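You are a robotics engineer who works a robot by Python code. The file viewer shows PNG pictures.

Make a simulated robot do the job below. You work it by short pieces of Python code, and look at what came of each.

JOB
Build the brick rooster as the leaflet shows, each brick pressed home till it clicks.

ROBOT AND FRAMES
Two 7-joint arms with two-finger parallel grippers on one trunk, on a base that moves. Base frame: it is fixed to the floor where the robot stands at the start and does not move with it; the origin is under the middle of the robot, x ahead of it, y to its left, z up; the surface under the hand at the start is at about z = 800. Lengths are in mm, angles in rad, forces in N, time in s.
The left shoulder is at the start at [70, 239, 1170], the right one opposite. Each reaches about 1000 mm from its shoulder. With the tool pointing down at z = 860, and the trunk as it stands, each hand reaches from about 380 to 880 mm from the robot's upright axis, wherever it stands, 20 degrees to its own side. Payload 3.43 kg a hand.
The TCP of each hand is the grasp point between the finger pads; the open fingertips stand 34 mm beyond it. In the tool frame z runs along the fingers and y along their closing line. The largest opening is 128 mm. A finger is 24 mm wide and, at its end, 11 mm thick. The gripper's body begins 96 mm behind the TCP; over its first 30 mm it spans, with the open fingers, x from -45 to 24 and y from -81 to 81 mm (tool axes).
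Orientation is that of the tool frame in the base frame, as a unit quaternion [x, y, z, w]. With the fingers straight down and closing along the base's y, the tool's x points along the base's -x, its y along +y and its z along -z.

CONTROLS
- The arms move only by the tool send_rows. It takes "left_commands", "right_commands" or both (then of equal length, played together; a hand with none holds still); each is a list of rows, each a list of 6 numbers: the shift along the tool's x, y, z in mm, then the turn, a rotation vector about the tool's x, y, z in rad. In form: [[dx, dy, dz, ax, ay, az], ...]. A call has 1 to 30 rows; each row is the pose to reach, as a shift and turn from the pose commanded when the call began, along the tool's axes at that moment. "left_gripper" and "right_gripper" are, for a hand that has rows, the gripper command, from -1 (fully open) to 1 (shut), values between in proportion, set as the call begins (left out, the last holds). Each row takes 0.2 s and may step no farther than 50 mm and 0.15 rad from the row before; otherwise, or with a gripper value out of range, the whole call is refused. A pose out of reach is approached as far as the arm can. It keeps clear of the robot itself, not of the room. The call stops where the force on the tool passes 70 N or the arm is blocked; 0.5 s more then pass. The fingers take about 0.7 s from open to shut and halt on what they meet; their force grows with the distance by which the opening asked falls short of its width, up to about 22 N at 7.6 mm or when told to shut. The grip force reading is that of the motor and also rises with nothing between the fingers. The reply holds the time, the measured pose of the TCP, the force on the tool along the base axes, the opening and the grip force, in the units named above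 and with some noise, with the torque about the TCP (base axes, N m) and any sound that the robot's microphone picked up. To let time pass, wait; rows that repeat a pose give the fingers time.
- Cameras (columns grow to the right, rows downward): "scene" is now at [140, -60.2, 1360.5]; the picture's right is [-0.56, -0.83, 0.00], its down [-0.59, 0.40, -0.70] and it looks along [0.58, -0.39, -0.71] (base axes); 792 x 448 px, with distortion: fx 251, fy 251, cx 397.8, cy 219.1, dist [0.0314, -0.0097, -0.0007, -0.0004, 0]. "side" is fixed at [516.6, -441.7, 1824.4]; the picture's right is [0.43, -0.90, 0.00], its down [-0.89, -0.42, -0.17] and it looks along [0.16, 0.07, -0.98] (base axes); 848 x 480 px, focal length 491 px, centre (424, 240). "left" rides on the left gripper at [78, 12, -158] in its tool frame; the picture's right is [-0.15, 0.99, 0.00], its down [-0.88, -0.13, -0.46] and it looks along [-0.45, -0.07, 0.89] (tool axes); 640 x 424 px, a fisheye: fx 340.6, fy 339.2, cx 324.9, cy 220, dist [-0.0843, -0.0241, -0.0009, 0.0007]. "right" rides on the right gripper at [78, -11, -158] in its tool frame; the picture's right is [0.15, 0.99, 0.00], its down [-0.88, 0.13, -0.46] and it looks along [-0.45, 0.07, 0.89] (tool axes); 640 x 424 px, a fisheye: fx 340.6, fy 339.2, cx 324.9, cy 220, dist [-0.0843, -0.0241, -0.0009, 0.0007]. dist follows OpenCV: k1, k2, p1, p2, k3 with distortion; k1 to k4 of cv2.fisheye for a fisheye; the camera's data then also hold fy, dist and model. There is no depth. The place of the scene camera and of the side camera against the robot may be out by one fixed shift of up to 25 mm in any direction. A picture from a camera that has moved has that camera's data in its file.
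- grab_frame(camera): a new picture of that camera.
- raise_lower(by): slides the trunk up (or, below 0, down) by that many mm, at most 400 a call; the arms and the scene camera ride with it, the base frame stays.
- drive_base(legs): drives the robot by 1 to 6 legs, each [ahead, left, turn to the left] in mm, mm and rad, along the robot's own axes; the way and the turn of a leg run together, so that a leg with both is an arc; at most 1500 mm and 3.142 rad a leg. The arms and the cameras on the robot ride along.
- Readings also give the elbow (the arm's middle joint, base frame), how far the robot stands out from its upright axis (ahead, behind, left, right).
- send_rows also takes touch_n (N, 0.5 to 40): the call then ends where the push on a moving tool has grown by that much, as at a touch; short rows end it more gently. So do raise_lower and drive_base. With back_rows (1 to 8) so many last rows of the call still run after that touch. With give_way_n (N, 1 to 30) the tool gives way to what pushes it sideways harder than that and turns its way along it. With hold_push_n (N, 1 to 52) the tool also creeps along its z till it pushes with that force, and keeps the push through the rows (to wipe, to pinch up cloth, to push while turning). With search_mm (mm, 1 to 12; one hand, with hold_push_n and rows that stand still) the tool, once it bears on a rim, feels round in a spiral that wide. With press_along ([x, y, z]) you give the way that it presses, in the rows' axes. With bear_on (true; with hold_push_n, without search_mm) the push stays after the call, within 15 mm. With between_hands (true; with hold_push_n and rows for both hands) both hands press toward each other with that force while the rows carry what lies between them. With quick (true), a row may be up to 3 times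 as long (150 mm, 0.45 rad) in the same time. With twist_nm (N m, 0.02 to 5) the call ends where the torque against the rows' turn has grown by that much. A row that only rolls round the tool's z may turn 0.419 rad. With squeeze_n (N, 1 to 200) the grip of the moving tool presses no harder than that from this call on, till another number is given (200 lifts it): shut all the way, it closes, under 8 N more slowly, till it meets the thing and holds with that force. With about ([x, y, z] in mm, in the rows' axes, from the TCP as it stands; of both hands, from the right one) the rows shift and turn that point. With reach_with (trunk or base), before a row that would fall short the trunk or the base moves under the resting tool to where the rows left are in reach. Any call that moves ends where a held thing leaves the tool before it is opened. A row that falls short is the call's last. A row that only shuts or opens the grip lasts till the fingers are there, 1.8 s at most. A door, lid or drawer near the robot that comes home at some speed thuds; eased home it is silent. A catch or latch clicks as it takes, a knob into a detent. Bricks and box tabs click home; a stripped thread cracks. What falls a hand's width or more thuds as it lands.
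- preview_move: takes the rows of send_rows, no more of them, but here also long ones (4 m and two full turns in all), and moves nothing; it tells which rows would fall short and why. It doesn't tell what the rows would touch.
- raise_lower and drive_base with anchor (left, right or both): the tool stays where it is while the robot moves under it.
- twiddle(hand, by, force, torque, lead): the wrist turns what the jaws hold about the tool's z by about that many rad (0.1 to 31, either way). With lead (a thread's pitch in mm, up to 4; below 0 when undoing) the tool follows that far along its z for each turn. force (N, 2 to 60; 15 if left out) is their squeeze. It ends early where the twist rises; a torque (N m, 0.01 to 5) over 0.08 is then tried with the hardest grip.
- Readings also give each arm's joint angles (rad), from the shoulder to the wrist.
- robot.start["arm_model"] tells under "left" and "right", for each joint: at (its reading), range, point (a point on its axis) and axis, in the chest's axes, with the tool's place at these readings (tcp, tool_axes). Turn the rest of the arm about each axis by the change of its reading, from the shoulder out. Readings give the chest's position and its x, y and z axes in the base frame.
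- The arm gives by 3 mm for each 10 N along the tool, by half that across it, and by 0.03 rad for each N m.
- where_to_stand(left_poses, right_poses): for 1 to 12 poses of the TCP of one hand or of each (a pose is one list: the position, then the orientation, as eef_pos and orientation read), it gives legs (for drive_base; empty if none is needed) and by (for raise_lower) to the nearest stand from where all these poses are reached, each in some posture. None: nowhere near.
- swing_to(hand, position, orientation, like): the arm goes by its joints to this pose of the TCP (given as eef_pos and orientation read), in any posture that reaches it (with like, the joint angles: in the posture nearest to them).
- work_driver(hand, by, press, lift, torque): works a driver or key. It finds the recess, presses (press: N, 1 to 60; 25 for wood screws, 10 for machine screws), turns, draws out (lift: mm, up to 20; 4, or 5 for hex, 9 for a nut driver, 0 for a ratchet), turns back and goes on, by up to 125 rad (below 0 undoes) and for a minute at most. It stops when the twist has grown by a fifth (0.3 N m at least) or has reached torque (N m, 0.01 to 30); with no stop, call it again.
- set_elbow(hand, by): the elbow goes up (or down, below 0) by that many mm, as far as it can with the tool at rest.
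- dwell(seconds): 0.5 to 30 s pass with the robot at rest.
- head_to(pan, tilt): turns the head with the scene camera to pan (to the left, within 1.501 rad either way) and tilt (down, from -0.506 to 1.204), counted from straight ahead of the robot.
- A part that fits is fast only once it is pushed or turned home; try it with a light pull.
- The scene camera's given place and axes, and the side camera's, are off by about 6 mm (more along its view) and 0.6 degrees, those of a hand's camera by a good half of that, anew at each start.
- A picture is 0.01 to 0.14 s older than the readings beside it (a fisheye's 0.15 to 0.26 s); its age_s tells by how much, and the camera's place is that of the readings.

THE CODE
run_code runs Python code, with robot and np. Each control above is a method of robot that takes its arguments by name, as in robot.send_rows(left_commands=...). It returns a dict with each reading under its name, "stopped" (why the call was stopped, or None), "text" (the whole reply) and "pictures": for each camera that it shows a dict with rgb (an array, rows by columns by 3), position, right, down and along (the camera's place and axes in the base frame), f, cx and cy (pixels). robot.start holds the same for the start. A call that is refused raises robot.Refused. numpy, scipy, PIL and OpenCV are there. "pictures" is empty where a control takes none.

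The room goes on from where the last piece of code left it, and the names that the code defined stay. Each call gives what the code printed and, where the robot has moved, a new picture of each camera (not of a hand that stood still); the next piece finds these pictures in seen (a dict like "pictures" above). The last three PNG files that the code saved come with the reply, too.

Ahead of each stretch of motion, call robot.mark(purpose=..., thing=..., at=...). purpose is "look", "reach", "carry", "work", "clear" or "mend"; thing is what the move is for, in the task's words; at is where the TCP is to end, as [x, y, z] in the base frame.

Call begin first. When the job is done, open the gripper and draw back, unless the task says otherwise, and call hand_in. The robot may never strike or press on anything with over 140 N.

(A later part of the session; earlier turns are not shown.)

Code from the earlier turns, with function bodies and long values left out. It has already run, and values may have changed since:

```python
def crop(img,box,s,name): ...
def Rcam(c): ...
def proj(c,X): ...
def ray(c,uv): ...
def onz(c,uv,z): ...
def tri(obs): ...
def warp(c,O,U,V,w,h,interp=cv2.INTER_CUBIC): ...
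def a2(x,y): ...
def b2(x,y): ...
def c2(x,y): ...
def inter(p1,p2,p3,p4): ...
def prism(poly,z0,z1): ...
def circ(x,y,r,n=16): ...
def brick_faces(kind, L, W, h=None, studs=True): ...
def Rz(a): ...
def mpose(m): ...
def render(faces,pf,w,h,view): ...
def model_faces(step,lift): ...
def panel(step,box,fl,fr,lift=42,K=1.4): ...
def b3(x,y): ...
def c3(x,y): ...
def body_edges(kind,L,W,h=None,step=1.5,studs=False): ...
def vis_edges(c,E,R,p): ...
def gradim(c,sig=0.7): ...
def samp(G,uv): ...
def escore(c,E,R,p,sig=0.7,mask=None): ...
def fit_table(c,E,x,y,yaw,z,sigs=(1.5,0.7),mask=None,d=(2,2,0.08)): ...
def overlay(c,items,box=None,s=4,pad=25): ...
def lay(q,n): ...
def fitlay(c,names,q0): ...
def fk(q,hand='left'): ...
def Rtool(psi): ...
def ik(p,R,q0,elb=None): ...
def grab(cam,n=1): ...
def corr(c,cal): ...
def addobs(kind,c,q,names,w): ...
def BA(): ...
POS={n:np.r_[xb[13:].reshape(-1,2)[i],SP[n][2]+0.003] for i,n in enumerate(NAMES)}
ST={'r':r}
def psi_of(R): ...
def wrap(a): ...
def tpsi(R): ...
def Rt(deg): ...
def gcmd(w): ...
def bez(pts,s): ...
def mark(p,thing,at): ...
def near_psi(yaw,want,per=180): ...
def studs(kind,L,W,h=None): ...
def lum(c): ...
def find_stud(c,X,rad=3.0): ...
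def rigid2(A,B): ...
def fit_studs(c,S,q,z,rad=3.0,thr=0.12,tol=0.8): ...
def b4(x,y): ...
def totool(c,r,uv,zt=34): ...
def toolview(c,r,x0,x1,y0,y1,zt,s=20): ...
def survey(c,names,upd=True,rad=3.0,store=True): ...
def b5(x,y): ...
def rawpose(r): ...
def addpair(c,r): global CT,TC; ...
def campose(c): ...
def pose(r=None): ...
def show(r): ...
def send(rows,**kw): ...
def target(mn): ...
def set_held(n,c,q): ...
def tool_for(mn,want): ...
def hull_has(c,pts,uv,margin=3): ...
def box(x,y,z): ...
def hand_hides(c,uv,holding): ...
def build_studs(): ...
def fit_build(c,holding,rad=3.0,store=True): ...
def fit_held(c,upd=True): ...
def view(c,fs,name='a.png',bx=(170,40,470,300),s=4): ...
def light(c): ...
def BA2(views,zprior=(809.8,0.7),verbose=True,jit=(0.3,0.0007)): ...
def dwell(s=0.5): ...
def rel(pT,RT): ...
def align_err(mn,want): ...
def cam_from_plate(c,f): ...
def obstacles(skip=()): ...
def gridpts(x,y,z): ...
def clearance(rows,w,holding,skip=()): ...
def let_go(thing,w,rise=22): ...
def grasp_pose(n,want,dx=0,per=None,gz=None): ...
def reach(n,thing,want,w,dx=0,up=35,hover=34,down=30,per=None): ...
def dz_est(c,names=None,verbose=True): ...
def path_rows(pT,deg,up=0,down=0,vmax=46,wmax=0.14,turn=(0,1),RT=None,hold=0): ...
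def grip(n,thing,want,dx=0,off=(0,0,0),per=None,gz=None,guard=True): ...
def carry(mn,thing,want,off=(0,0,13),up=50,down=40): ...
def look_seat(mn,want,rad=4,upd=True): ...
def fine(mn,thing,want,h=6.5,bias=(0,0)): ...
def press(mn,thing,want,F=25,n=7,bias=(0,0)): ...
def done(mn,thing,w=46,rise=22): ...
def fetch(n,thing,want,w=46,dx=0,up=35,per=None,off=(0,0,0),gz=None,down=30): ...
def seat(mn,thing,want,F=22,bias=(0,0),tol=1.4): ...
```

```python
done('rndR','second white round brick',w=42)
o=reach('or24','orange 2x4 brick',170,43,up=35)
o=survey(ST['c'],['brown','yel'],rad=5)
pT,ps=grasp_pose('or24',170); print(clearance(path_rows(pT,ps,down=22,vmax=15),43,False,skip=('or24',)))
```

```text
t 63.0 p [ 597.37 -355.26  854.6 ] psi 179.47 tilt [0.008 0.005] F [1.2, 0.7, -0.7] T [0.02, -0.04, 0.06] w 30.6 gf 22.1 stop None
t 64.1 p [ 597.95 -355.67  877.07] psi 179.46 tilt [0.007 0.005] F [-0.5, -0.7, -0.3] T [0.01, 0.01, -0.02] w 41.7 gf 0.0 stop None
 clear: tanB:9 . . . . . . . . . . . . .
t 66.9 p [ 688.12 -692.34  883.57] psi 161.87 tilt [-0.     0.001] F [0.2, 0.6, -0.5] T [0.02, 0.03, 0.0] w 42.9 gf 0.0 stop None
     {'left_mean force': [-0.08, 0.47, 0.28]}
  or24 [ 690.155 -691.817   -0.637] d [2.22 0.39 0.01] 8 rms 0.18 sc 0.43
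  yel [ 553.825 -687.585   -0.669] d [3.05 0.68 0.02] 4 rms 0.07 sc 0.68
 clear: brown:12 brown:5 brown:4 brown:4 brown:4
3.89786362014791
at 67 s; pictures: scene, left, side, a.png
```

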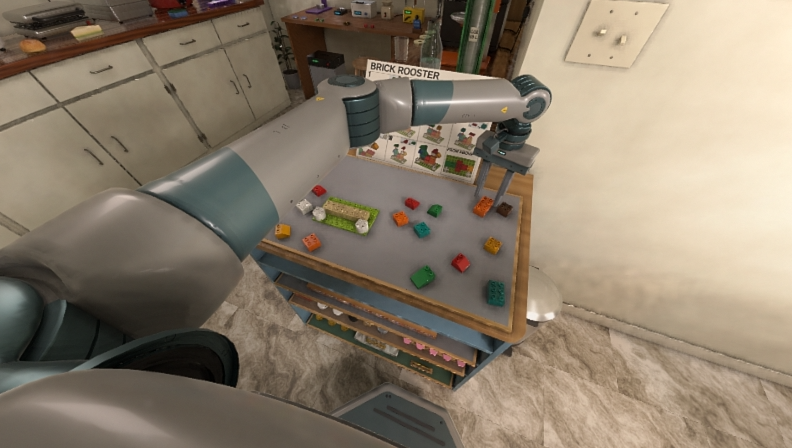

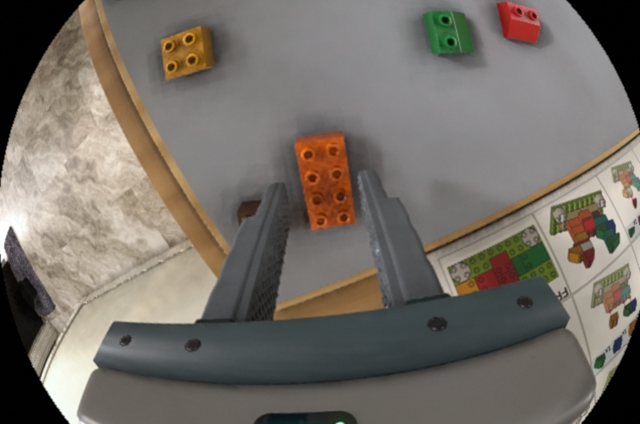

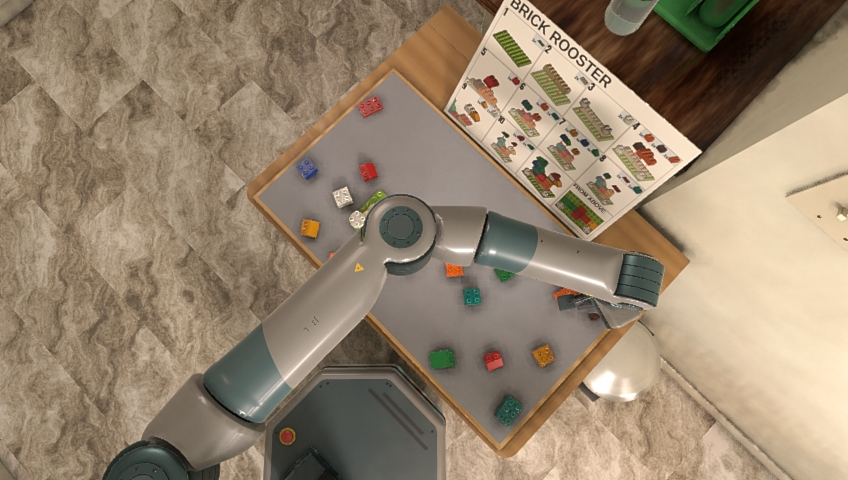

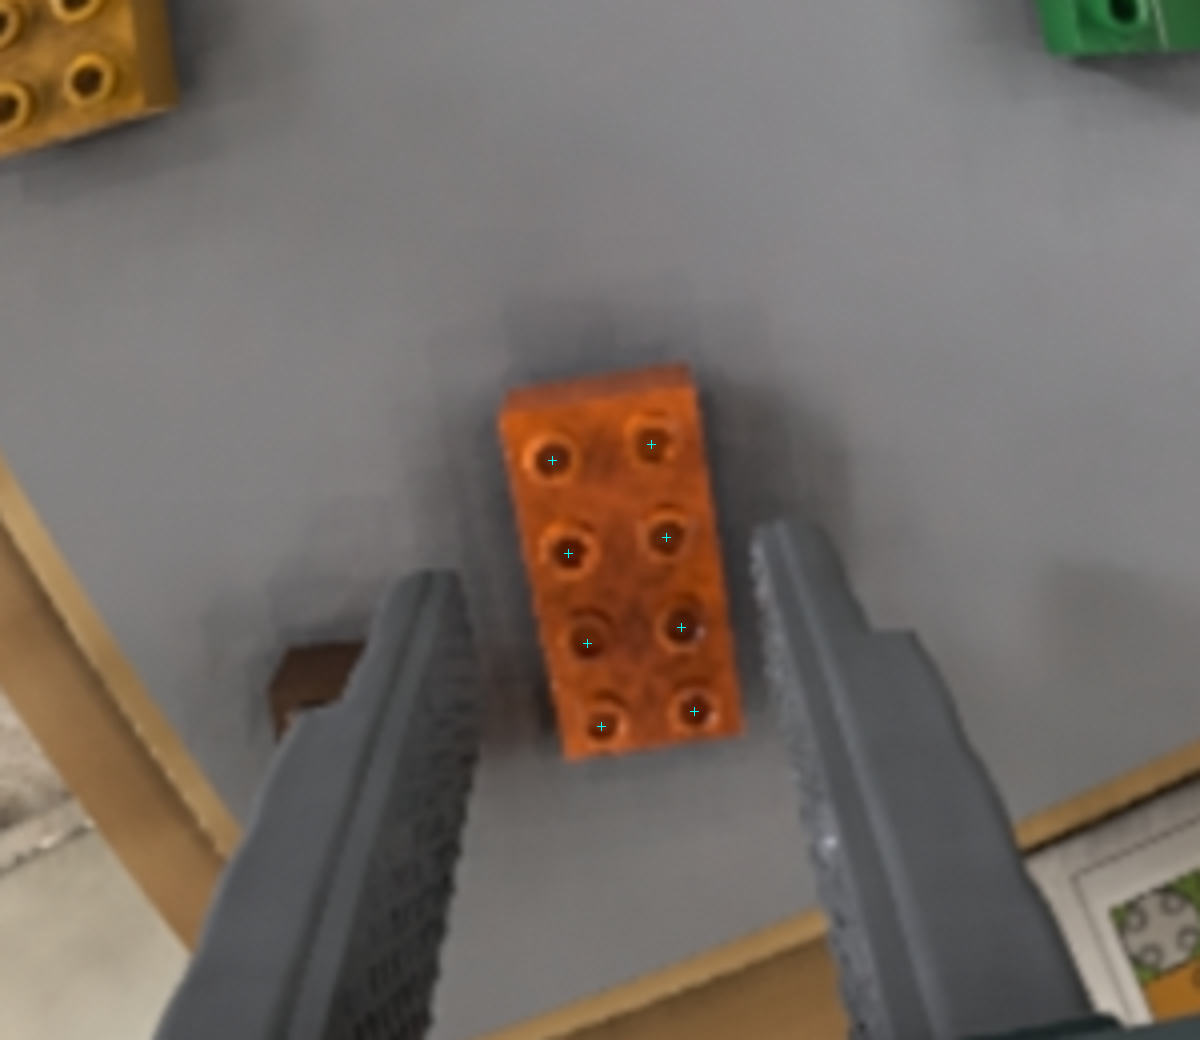

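```python
POS['brown'][:2]+=[2.2,0.4]
grip('or24','orange 2x4 brick',170)
carry('or24','orange 2x4 brick',182,off=(0,0,12),up=60,down=40)
```

```text
t 68.8 p [ 688.84 -691.88  849.91] psi 162.38 tilt [-0.002  0.002] F [-0.4, -0.1, 0.0] T [0.0, -0.02, -0.02] w 42.9 gf 0.0 stop None
t 69.3 p [ 687.48 -691.14  850.54] psi 162.27 tilt [-0.003 -0.005] F [-0.1, 0.5, 0.1] T [-0.02, 0.08, 0.04] w 30.8 gf 22.1 stop None
     {'left_mean force': [0.23, 0.11, 0.05]}
  or24 [ 687.717 -691.049   -0.649] d [-2.44  0.77 -0.01] 8 rms 0.23 sc 0.44
 held or24 [-0.12  0.45 40.74] yaw in hand -179.76
 clear: . . . . . . . . . tanB:12 tanB:8 tanA:8 tanA:8 tanA:8
t 72.6 p [ 646.95 -304.73  890.  ] psi 181.73 tilt [ 0.001 -0.003] F [0.2, 0.6, 0.8] T [0.0, -0.02, 0.01] w 30.8 gf 22.0 stop None
     {'left_mean force': [-0.07, 0.25, -0.58]}
 build [ 648.335 -305.057   -1.895] d [ 0.005  0.013 -0.   ] 30 / 30 rms 0.32
 held d(tool) [-0.01 -0.02] dyaw 0.03 8 rms 0.17 sc 0.48
 hand higher than reported by 1.0 rms 0.16
 brick-seat (plate axes) [-0.21 -1.23 13.86] rot deg [0.06 0.19 0.92]
at 73 s; pictures: scene, left, side, b.png, a.png
```

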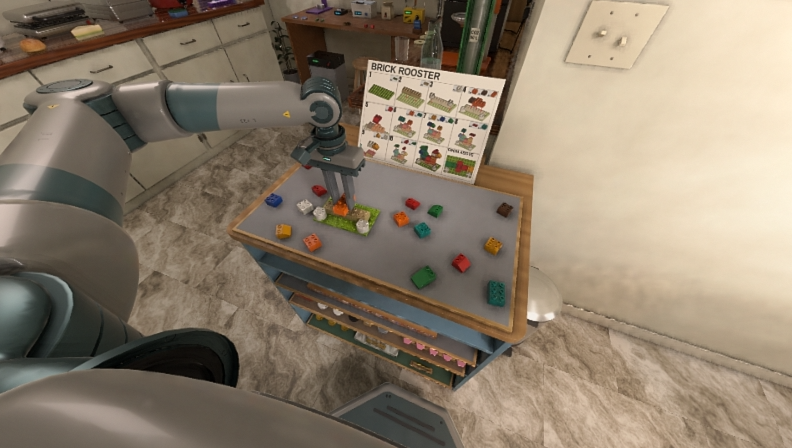

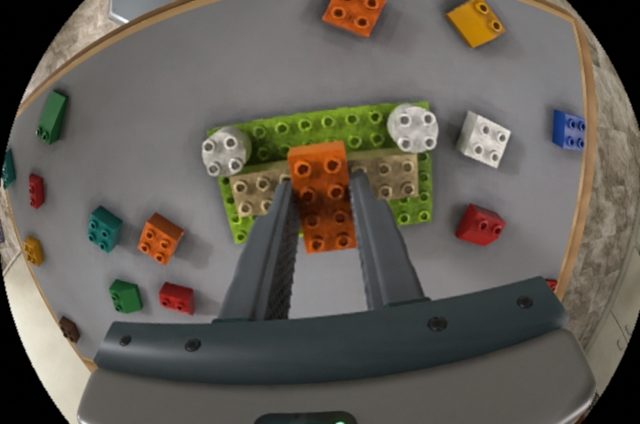

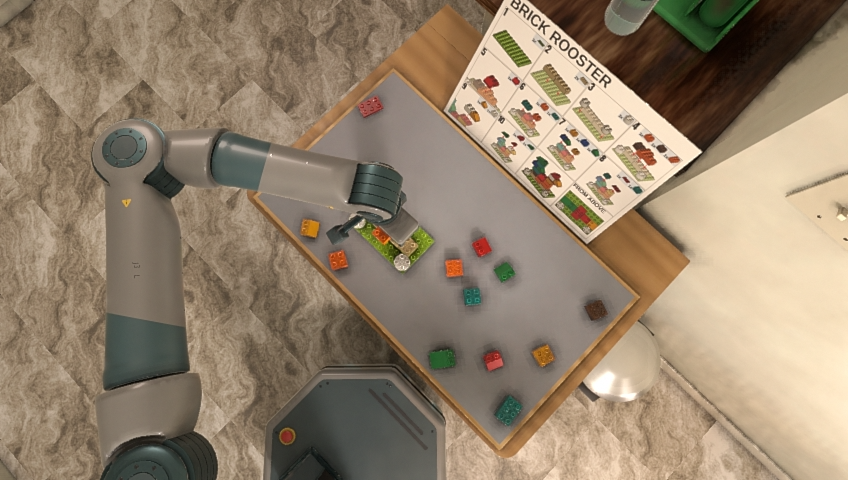

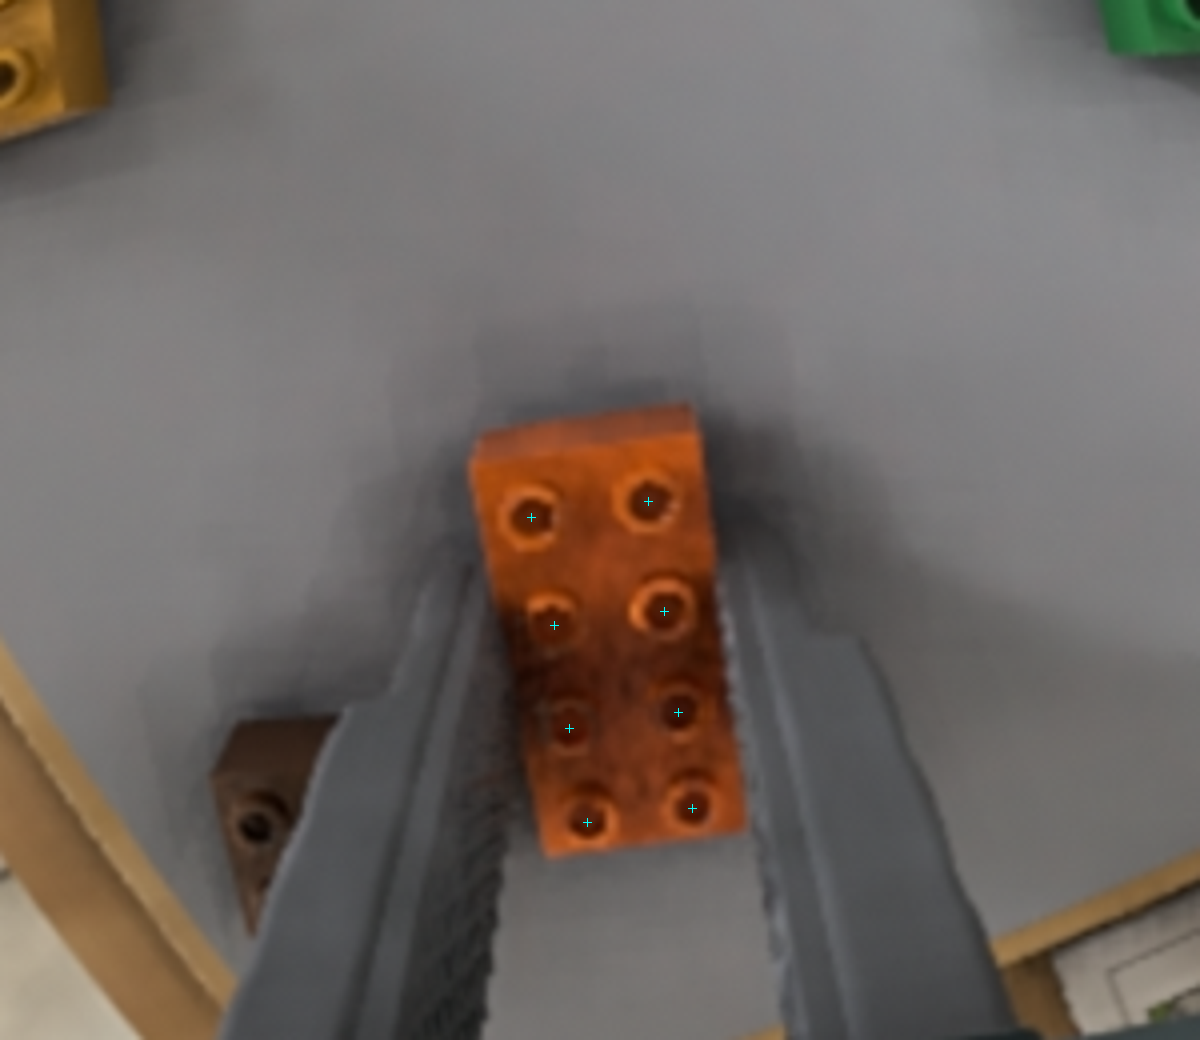

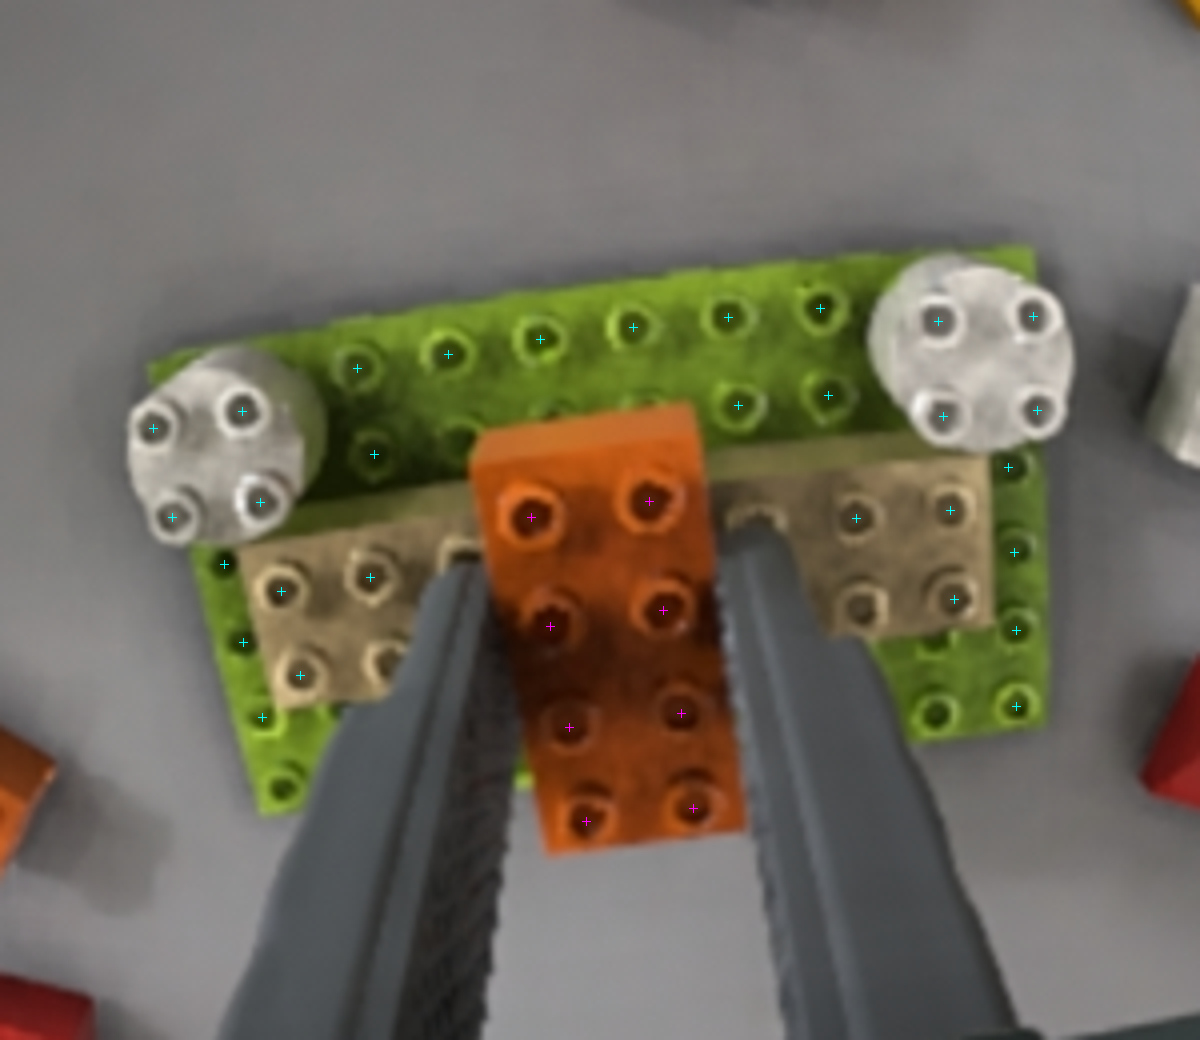

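```python
ok=seat('or24','orange 2x4 brick',182,F=23)
```

```text
t 73.7 p [ 648.16 -305.46  882.55] psi 180.71 tilt [-0.001 -0.002] F [-0.2, 0.6, -0.7] T [0.0, 0.0, 0.02] w 30.8 gf 22.0 stop None
     {'left_mean force': [0.13, 0.66, -0.27]}
 build [ 648.355 -304.871   -1.896] d [-0.001 -0.001  0.   ] 31 / 31 rms 0.2
 held d(tool) [-0.05 -0.01] dyaw 0.02 8 rms 0.18 sc 0.47
 hand higher than reported by 0.0 rms 0.14
 brick-seat (plate axes) [0.29 0.18 6.41] rot deg [-0.04  0.2  -0.03]
t 75.3 p [ 647.18 -303.68  875.68] psi 180.77 tilt [ 0.003 -0.001] F [-1.2, 3.6, 22.8] T [0.1, 0.0, -0.01] w 30.8 gf 22.3 stop None
     {'left_mean force': [-0.95, 1.5, 16.43], 'heard': 'click'}
 build [ 647.426 -303.469   -1.896] d [-0.004 -0.    -0.   ] 31 / 31 rms 0.28
 held d(tool) [-0.05  0.04] dyaw 0.06 8 rms 0.21 sc 0.5
 hand higher than reported by 0.5 rms 0.15
 brick-seat (plate axes) [-0.14  0.15 -0.46] rot deg [0.17 0.32 0.01]
CLICK dz -0.5
at 75 s; pictures: scene, left, side, a.png
```

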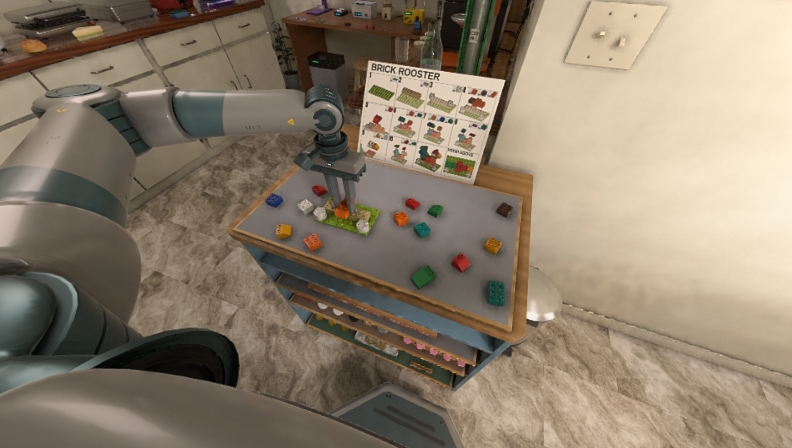

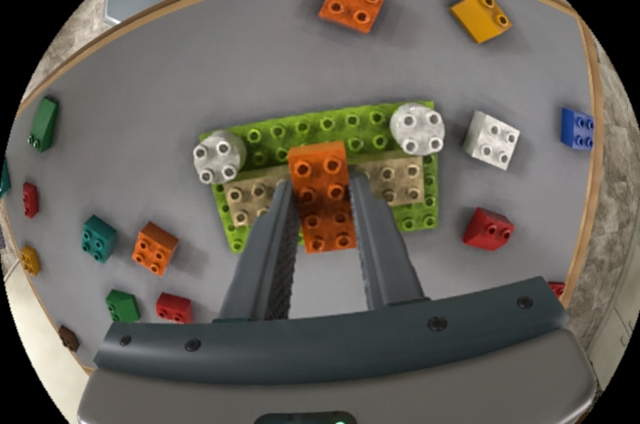

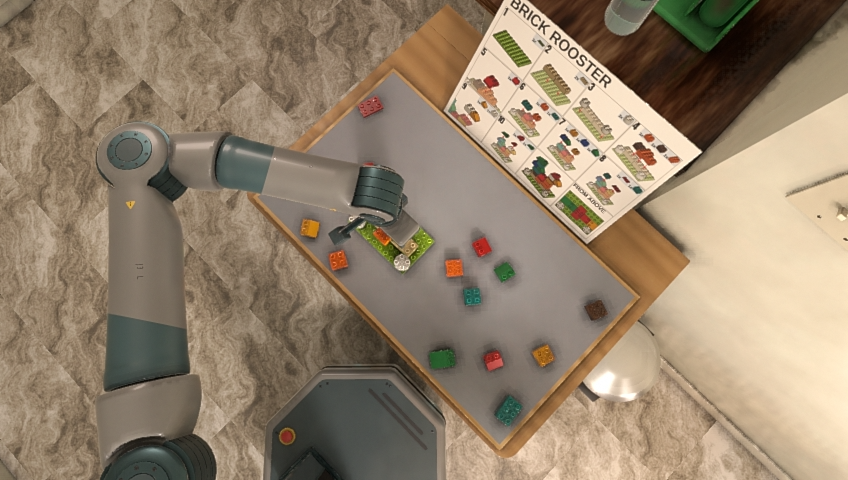

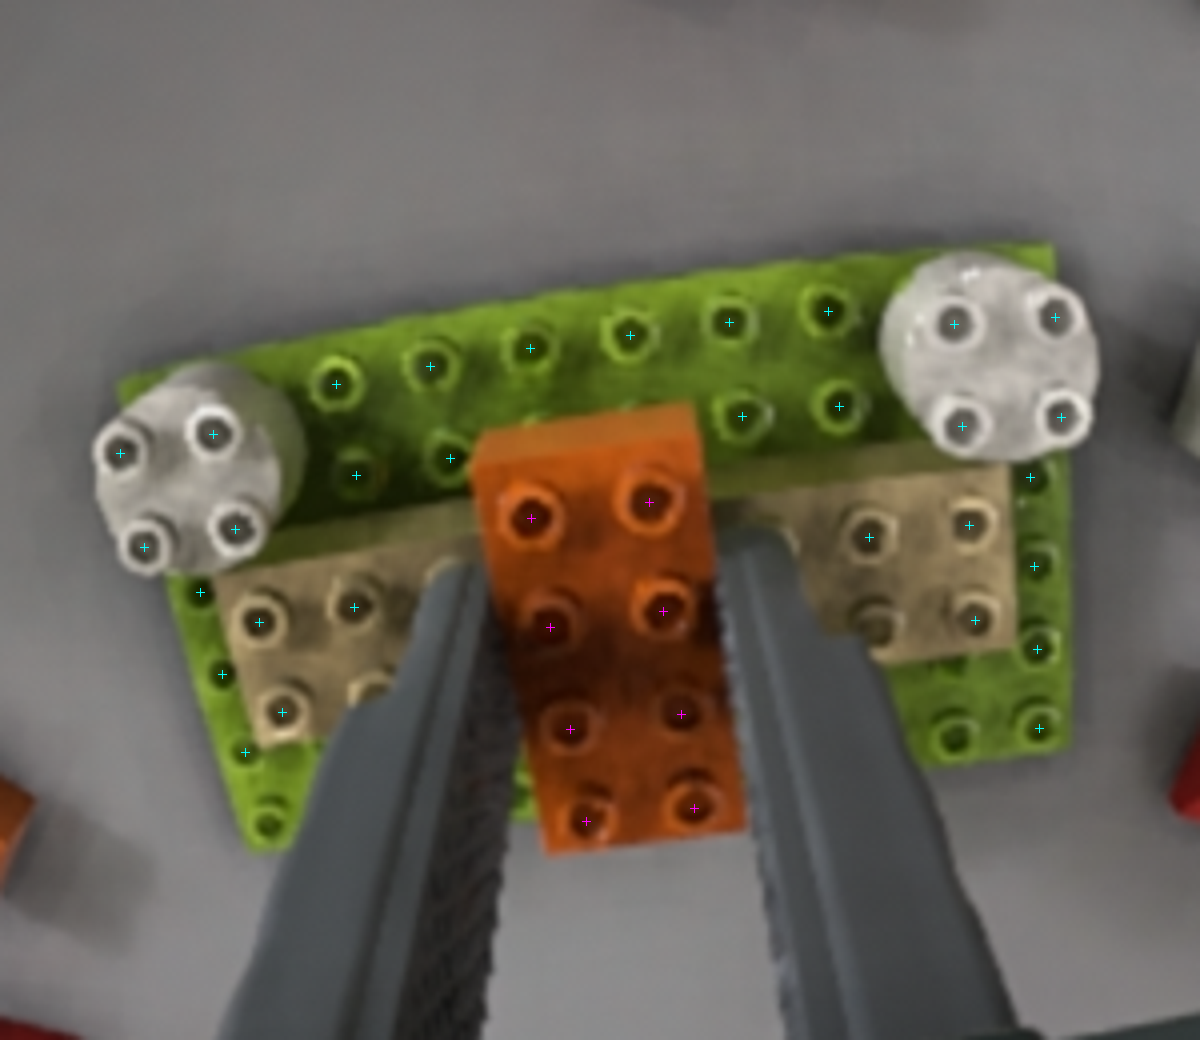

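```python
done('or24','orange 2x4 brick')
fetch('orB','orange 2x2 brick',240,up=25,down=45)
carry('or1','orange 2x2 brick',272,off=(6,0,13),up=65,down=40)
ok=seat('or1','orange 2x2 brick',272,bias=(0.1,0))
```

```text
t 75.9 p [ 647.97 -304.55  875.52] psi 180.81 tilt [-0.002 -0.001] F [-1.5, 0.1, 2.3] T [0.0, -0.08, 0.02] w 30.7 gf 22.4 stop None
t 76.9 p [ 647.05 -304.08  898.18] psi 180.85 tilt [-0.001 -0.004] F [-0.4, -0.4, -0.6] T [-0.01, 0.01, 0.0] w 45.5 gf 0.0 stop None
 clear: or24:11 . . . . . . . . . . . .
t 79.7 p [ 633.39 -455.94  883.31] psi 228.32 tilt [0.002 0.003] F [0.7, 1.0, 0.8] T [-0.02, -0.03, -0.01] w 45.5 gf 0.1 stop None
     {'left_mean force': [-0.13, -0.19, -0.16]}
  orB [ 632.49  -455.863   -1.067] d [-0.7  -0.32 -0.01] 4 rms 0.12 sc 0.43
t 81.7 p [ 633.35 -456.67  849.08] psi 228.28 tilt [0.001 0.003] F [0.0, -0.1, -0.5] T [-0.02, 0.01, -0.03] w 45.5 gf 0.0 stop None
t 82.3 p [ 633.53 -456.55  850.  ] psi 228.26 tilt [0.001 0.   ] F [0.1, 0.1, 0.6] T [0.0, -0.04, 0.03] w 30.5 gf 21.5 stop None
     {'left_mean force': [-0.14, -0.07, 0.12]}
  orB [ 633.734 -456.195   -1.066] d [ 1.24 -0.33  0.  ] 4 rms 0.21 sc 0.39
 held orB [-0.32  0.22 40.2 ] yaw in hand -89.84
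 clear: . . . . . or24:11 or24:6 or24:6 or24:6 or24:6 or24:6
t 85.0 p [ 634.43 -339.27  889.21] psi 270.72 tilt [-0.006 -0.003] F [0.3, -0.7, -0.2] T [0.0, -0.04, 0.02] w 30.5 gf 22.3 stop None
     {'left_mean force': [-0.4, -0.17, -0.11]}
 build [ 647.652 -306.52    -1.895] d [-0.033 -0.064 -0.   ] 22 / 22 rms 0.38
 held d(tool) [-0.23  0.24] dyaw -0.64 4 rms 0.19 sc 0.46
 hand higher than reported by -1.0 rms 0.19
 brick-seat (plate axes) [ 2.88 -2.75 13.62] rot deg [-0.29 -0.31 -0.69]
t 86.1 p [ 637.54 -336.05  881.76] psi 271.30 tilt [ 0.001 -0.003] F [-0.4, -0.3, -0.2] T [0.01, -0.04, 0.01] w 30.5 gf 21.9 stop None
     {'left_mean force': [0.05, 0.32, -0.01]}
 build [ 647.742 -305.132   -1.893] d [ 0.015  0.022 -0.   ] 22 / 22 rms 0.3
 held d(tool) [0.   0.02] dyaw 0.30 4 rms 0.2 sc 0.45
 hand higher than reported by -0.5 rms 0.17
 brick-seat (plate axes) [ 0.1  -0.31  6.16] rot deg [ 0.08 -0.16  0.08]
t 87.9 p [ 637.92 -337.66  875.66] psi 270.99 tilt [ 0.003 -0.002] F [-3.5, 3.9, 21.0] T [0.09, 0.14, -0.02] w 30.5 gf 21.8 stop None
     {'left_mean force': [-2.84, 2.39, 17.46], 'heard': 'click'}
 build [ 647.994 -306.627   -1.897] d [-0.012 -0.028 -0.   ] 20 / 20 rms 0.36
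 held d(tool) [-0.04  0.  ] dyaw 0.09 4 rms 0.16 sc 0.43
 hand higher than reported by -1.0 rms 0.19
 brick-seat (plate axes) [0.12 0.08 0.06] rot deg [ 0.21 -0.09  0.  ]
CLICK dz 0.1
at 88 s; pictures: scene, left, side, b.png, a.png
```

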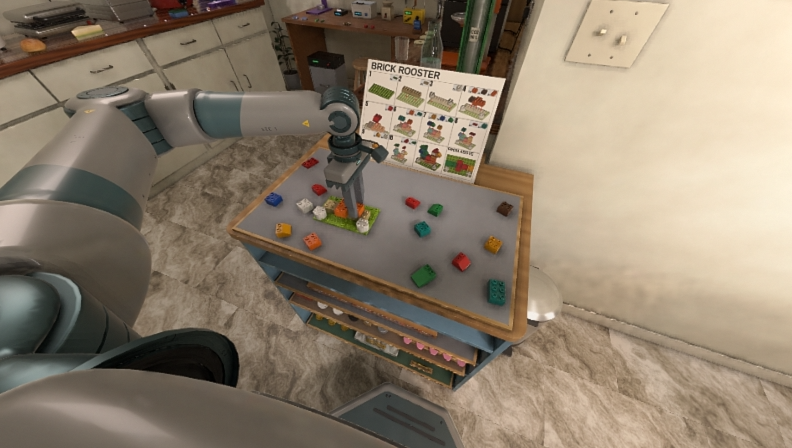

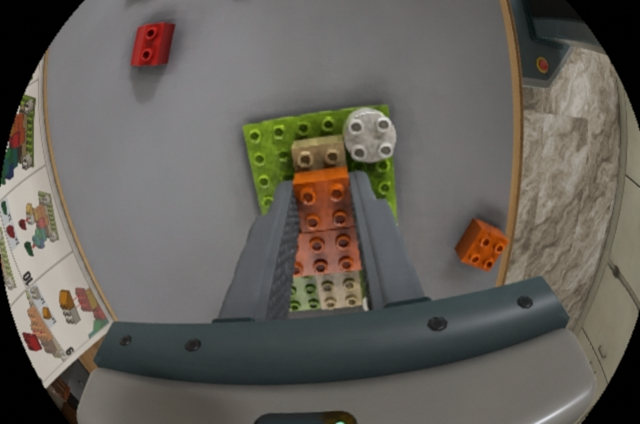

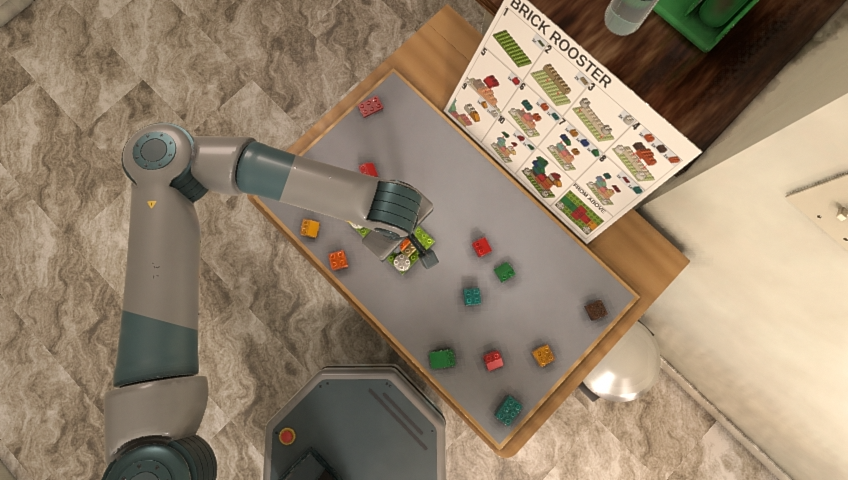

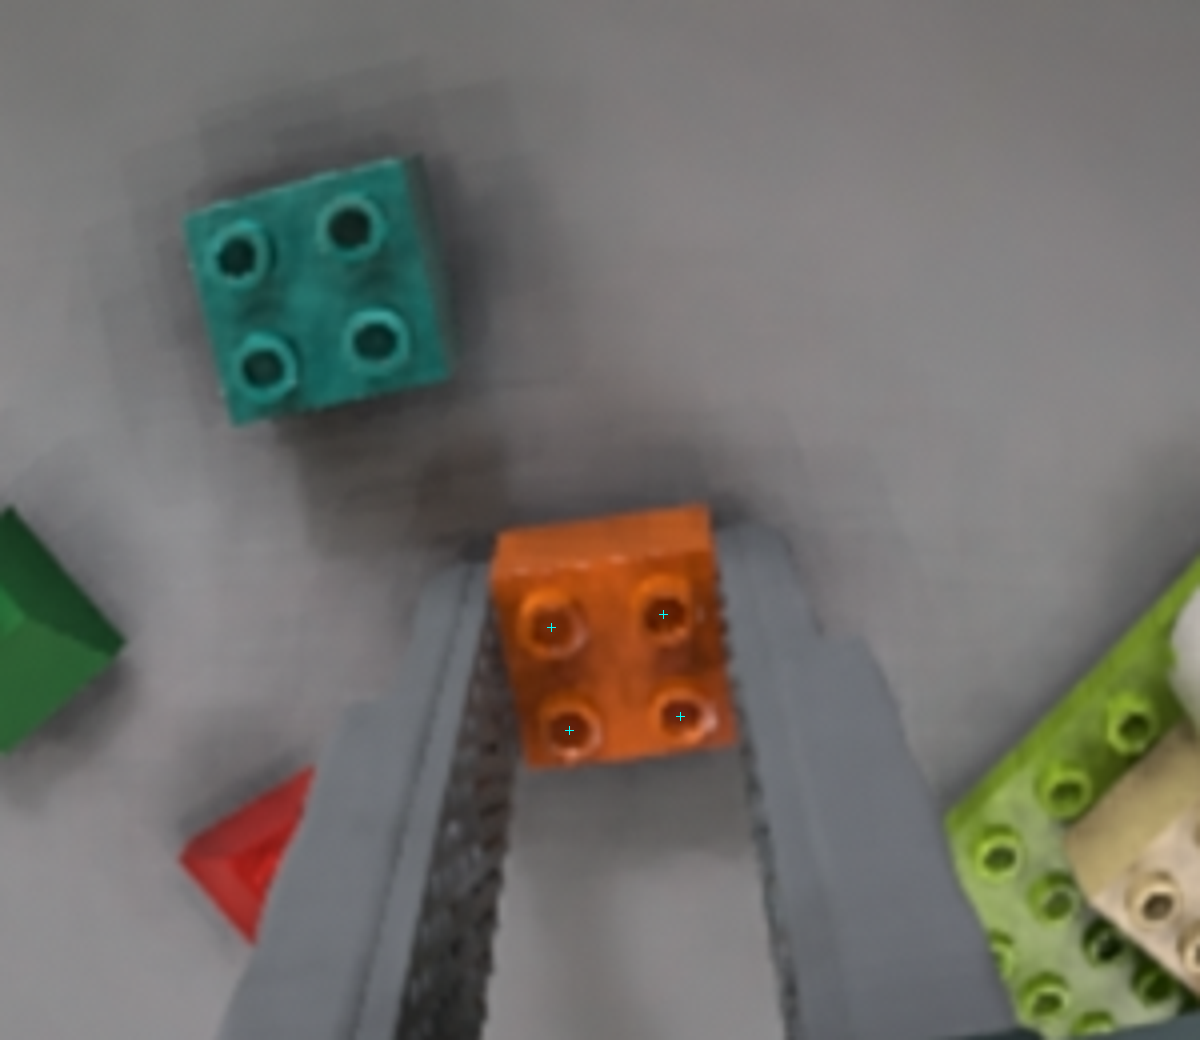

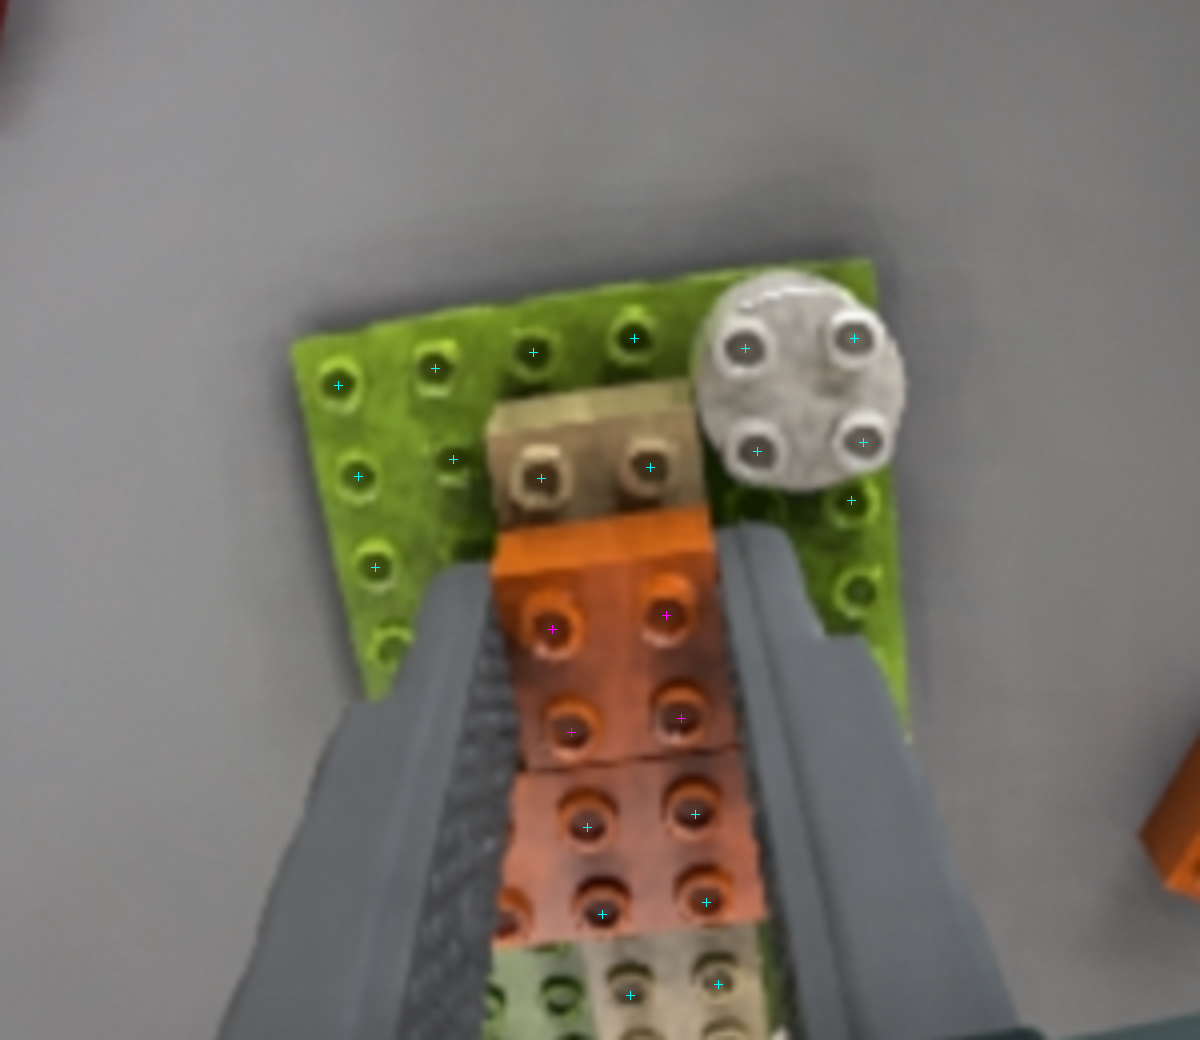

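```python
done('or1','orange 2x2 brick',w=44)
fetch('brown','brown 2x2 brick',255,up=20,down=45)
carry('brown','brown 2x2 brick',272,off=(-5,0,13),up=85,down=65)
ok=seat('brown','brown 2x2 brick',272,bias=(-0.2,0))
```

```text
t 88.5 p [ 638.17 -337.1   875.17] psi 271.27 tilt [ 0.001 -0.002] F [-1.4, 0.3, 2.1] T [-0.02, -0.05, 0.02] w 30.5 gf 21.6 stop None
t 89.8 p [ 637.   -338.19  897.23] psi 271.20 tilt [ 0.    -0.001] F [-0.4, 0.0, 0.2] T [-0.01, 0.0, -0.01] w 43.5 gf 0.0 stop None
 clear: orB:10 . . . . . . . . . . . . . . .
t 93.2 p [ 683.2  -749.05  883.98] psi 248.00 tilt [ 0.002 -0.   ] F [0.3, -0.3, 0.6] T [-0.01, 0.01, -0.04] w 45.8 gf 0.1 stop None
     {'left_mean force': [-0.14, 0.05, 0.24]}
  brown [ 680.31  -750.558   -0.715] d [ 0.07 -1.38  0.  ] 4 rms 0.1 sc 0.52
t 95.1 p [ 679.09 -750.72  851.15] psi 247.93 tilt [ 0.001 -0.   ] F [0.4, -0.6, -0.2] T [-0.01, -0.03, -0.01] w 45.8 gf 0.1 stop None
t 95.9 p [ 678.8  -750.78  850.11] psi 248.16 tilt [-0.     0.002] F [-0.2, 0.2, 0.1] T [0.01, -0.03, 0.0] w 30.7 gf 21.6 stop None
     {'left_mean force': [0.07, -0.2, 0.15]}
  brown [ 677.824 -751.05    -0.701] d [-2.49 -0.49  0.01] 4 rms 0.16 sc 0.55
 held brown [ 0.91  0.5  40.31] yaw in hand -90.88
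 clear: . . . . . . . . . . or24:10 or24:5 or24:5 or24:5 or24:5 or24:5
t 99.7 p [ 661.62 -269.8   886.84] psi 269.78 tilt [ 0.001 -0.   ] F [0.4, -0.4, -0.1] T [0.02, 0.04, -0.02] w 30.6 gf 21.6 stop None
     {'left_mean force': [0.41, -0.53, -0.35]}
 build [ 649.268 -306.773   -1.892] d [0.016 0.004 0.   ] 37 / 37 rms 0.39
 held d(tool) [-0.21 -0.16] dyaw -0.52 4 rms 0.27 sc 0.36
 hand higher than reported by 2.0 rms 0.13
 brick-seat (plate axes) [-6.3  -0.25 11.13] rot deg [ 0.15 -0.08 -0.66]
t 100.8 p [ 658.95 -275.19  884.01] psi 270.21 tilt [0.001 0.001] F [1.1, 0.4, 0.0] T [-0.01, 0.01, 0.01] w 30.6 gf 21.9 stop None
     {'left_mean force': [0.53, 0.0, 0.55]}
 build [ 648.082 -306.24    -1.893] d [0.001 0.001 0.   ] 34 / 34 rms 0.17
 held d(tool) [0.04 0.03] dyaw 0.02 4 rms 0.29 sc 0.36
 hand higher than reported by 0.5 rms 0.11
 brick-seat (plate axes) [-0.2   0.15  8.3 ] rot deg [ 0.14 -0.04 -0.15]
t 102.4 p [ 658.89 -276.79  875.04] psi 270.36 tilt [0.003 0.002] F [0.2, 2.2, 22.9] T [0.08, 0.06, 0.01] w 30.6 gf 21.8 stop None
     {'left_mean force': [0.28, 1.56, 13.18], 'heard': 'click'}
 build [ 648.024 -308.175   -1.893] d [-0.057 -0.025  0.001] 34 / 34 rms 0.14
 held d(tool) [ 0.02 -0.08] dyaw -0.25 4 rms 0.26 sc 0.36
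 hand higher than reported by 0.5 rms 0.09
 brick-seat (plate axes) [-0.58  0.08 -0.68] rot deg [0.2  0.05 0.01]
CLICK dz -0.7
at 102 s; pictures: scene, left, side, b.png, a.png
```

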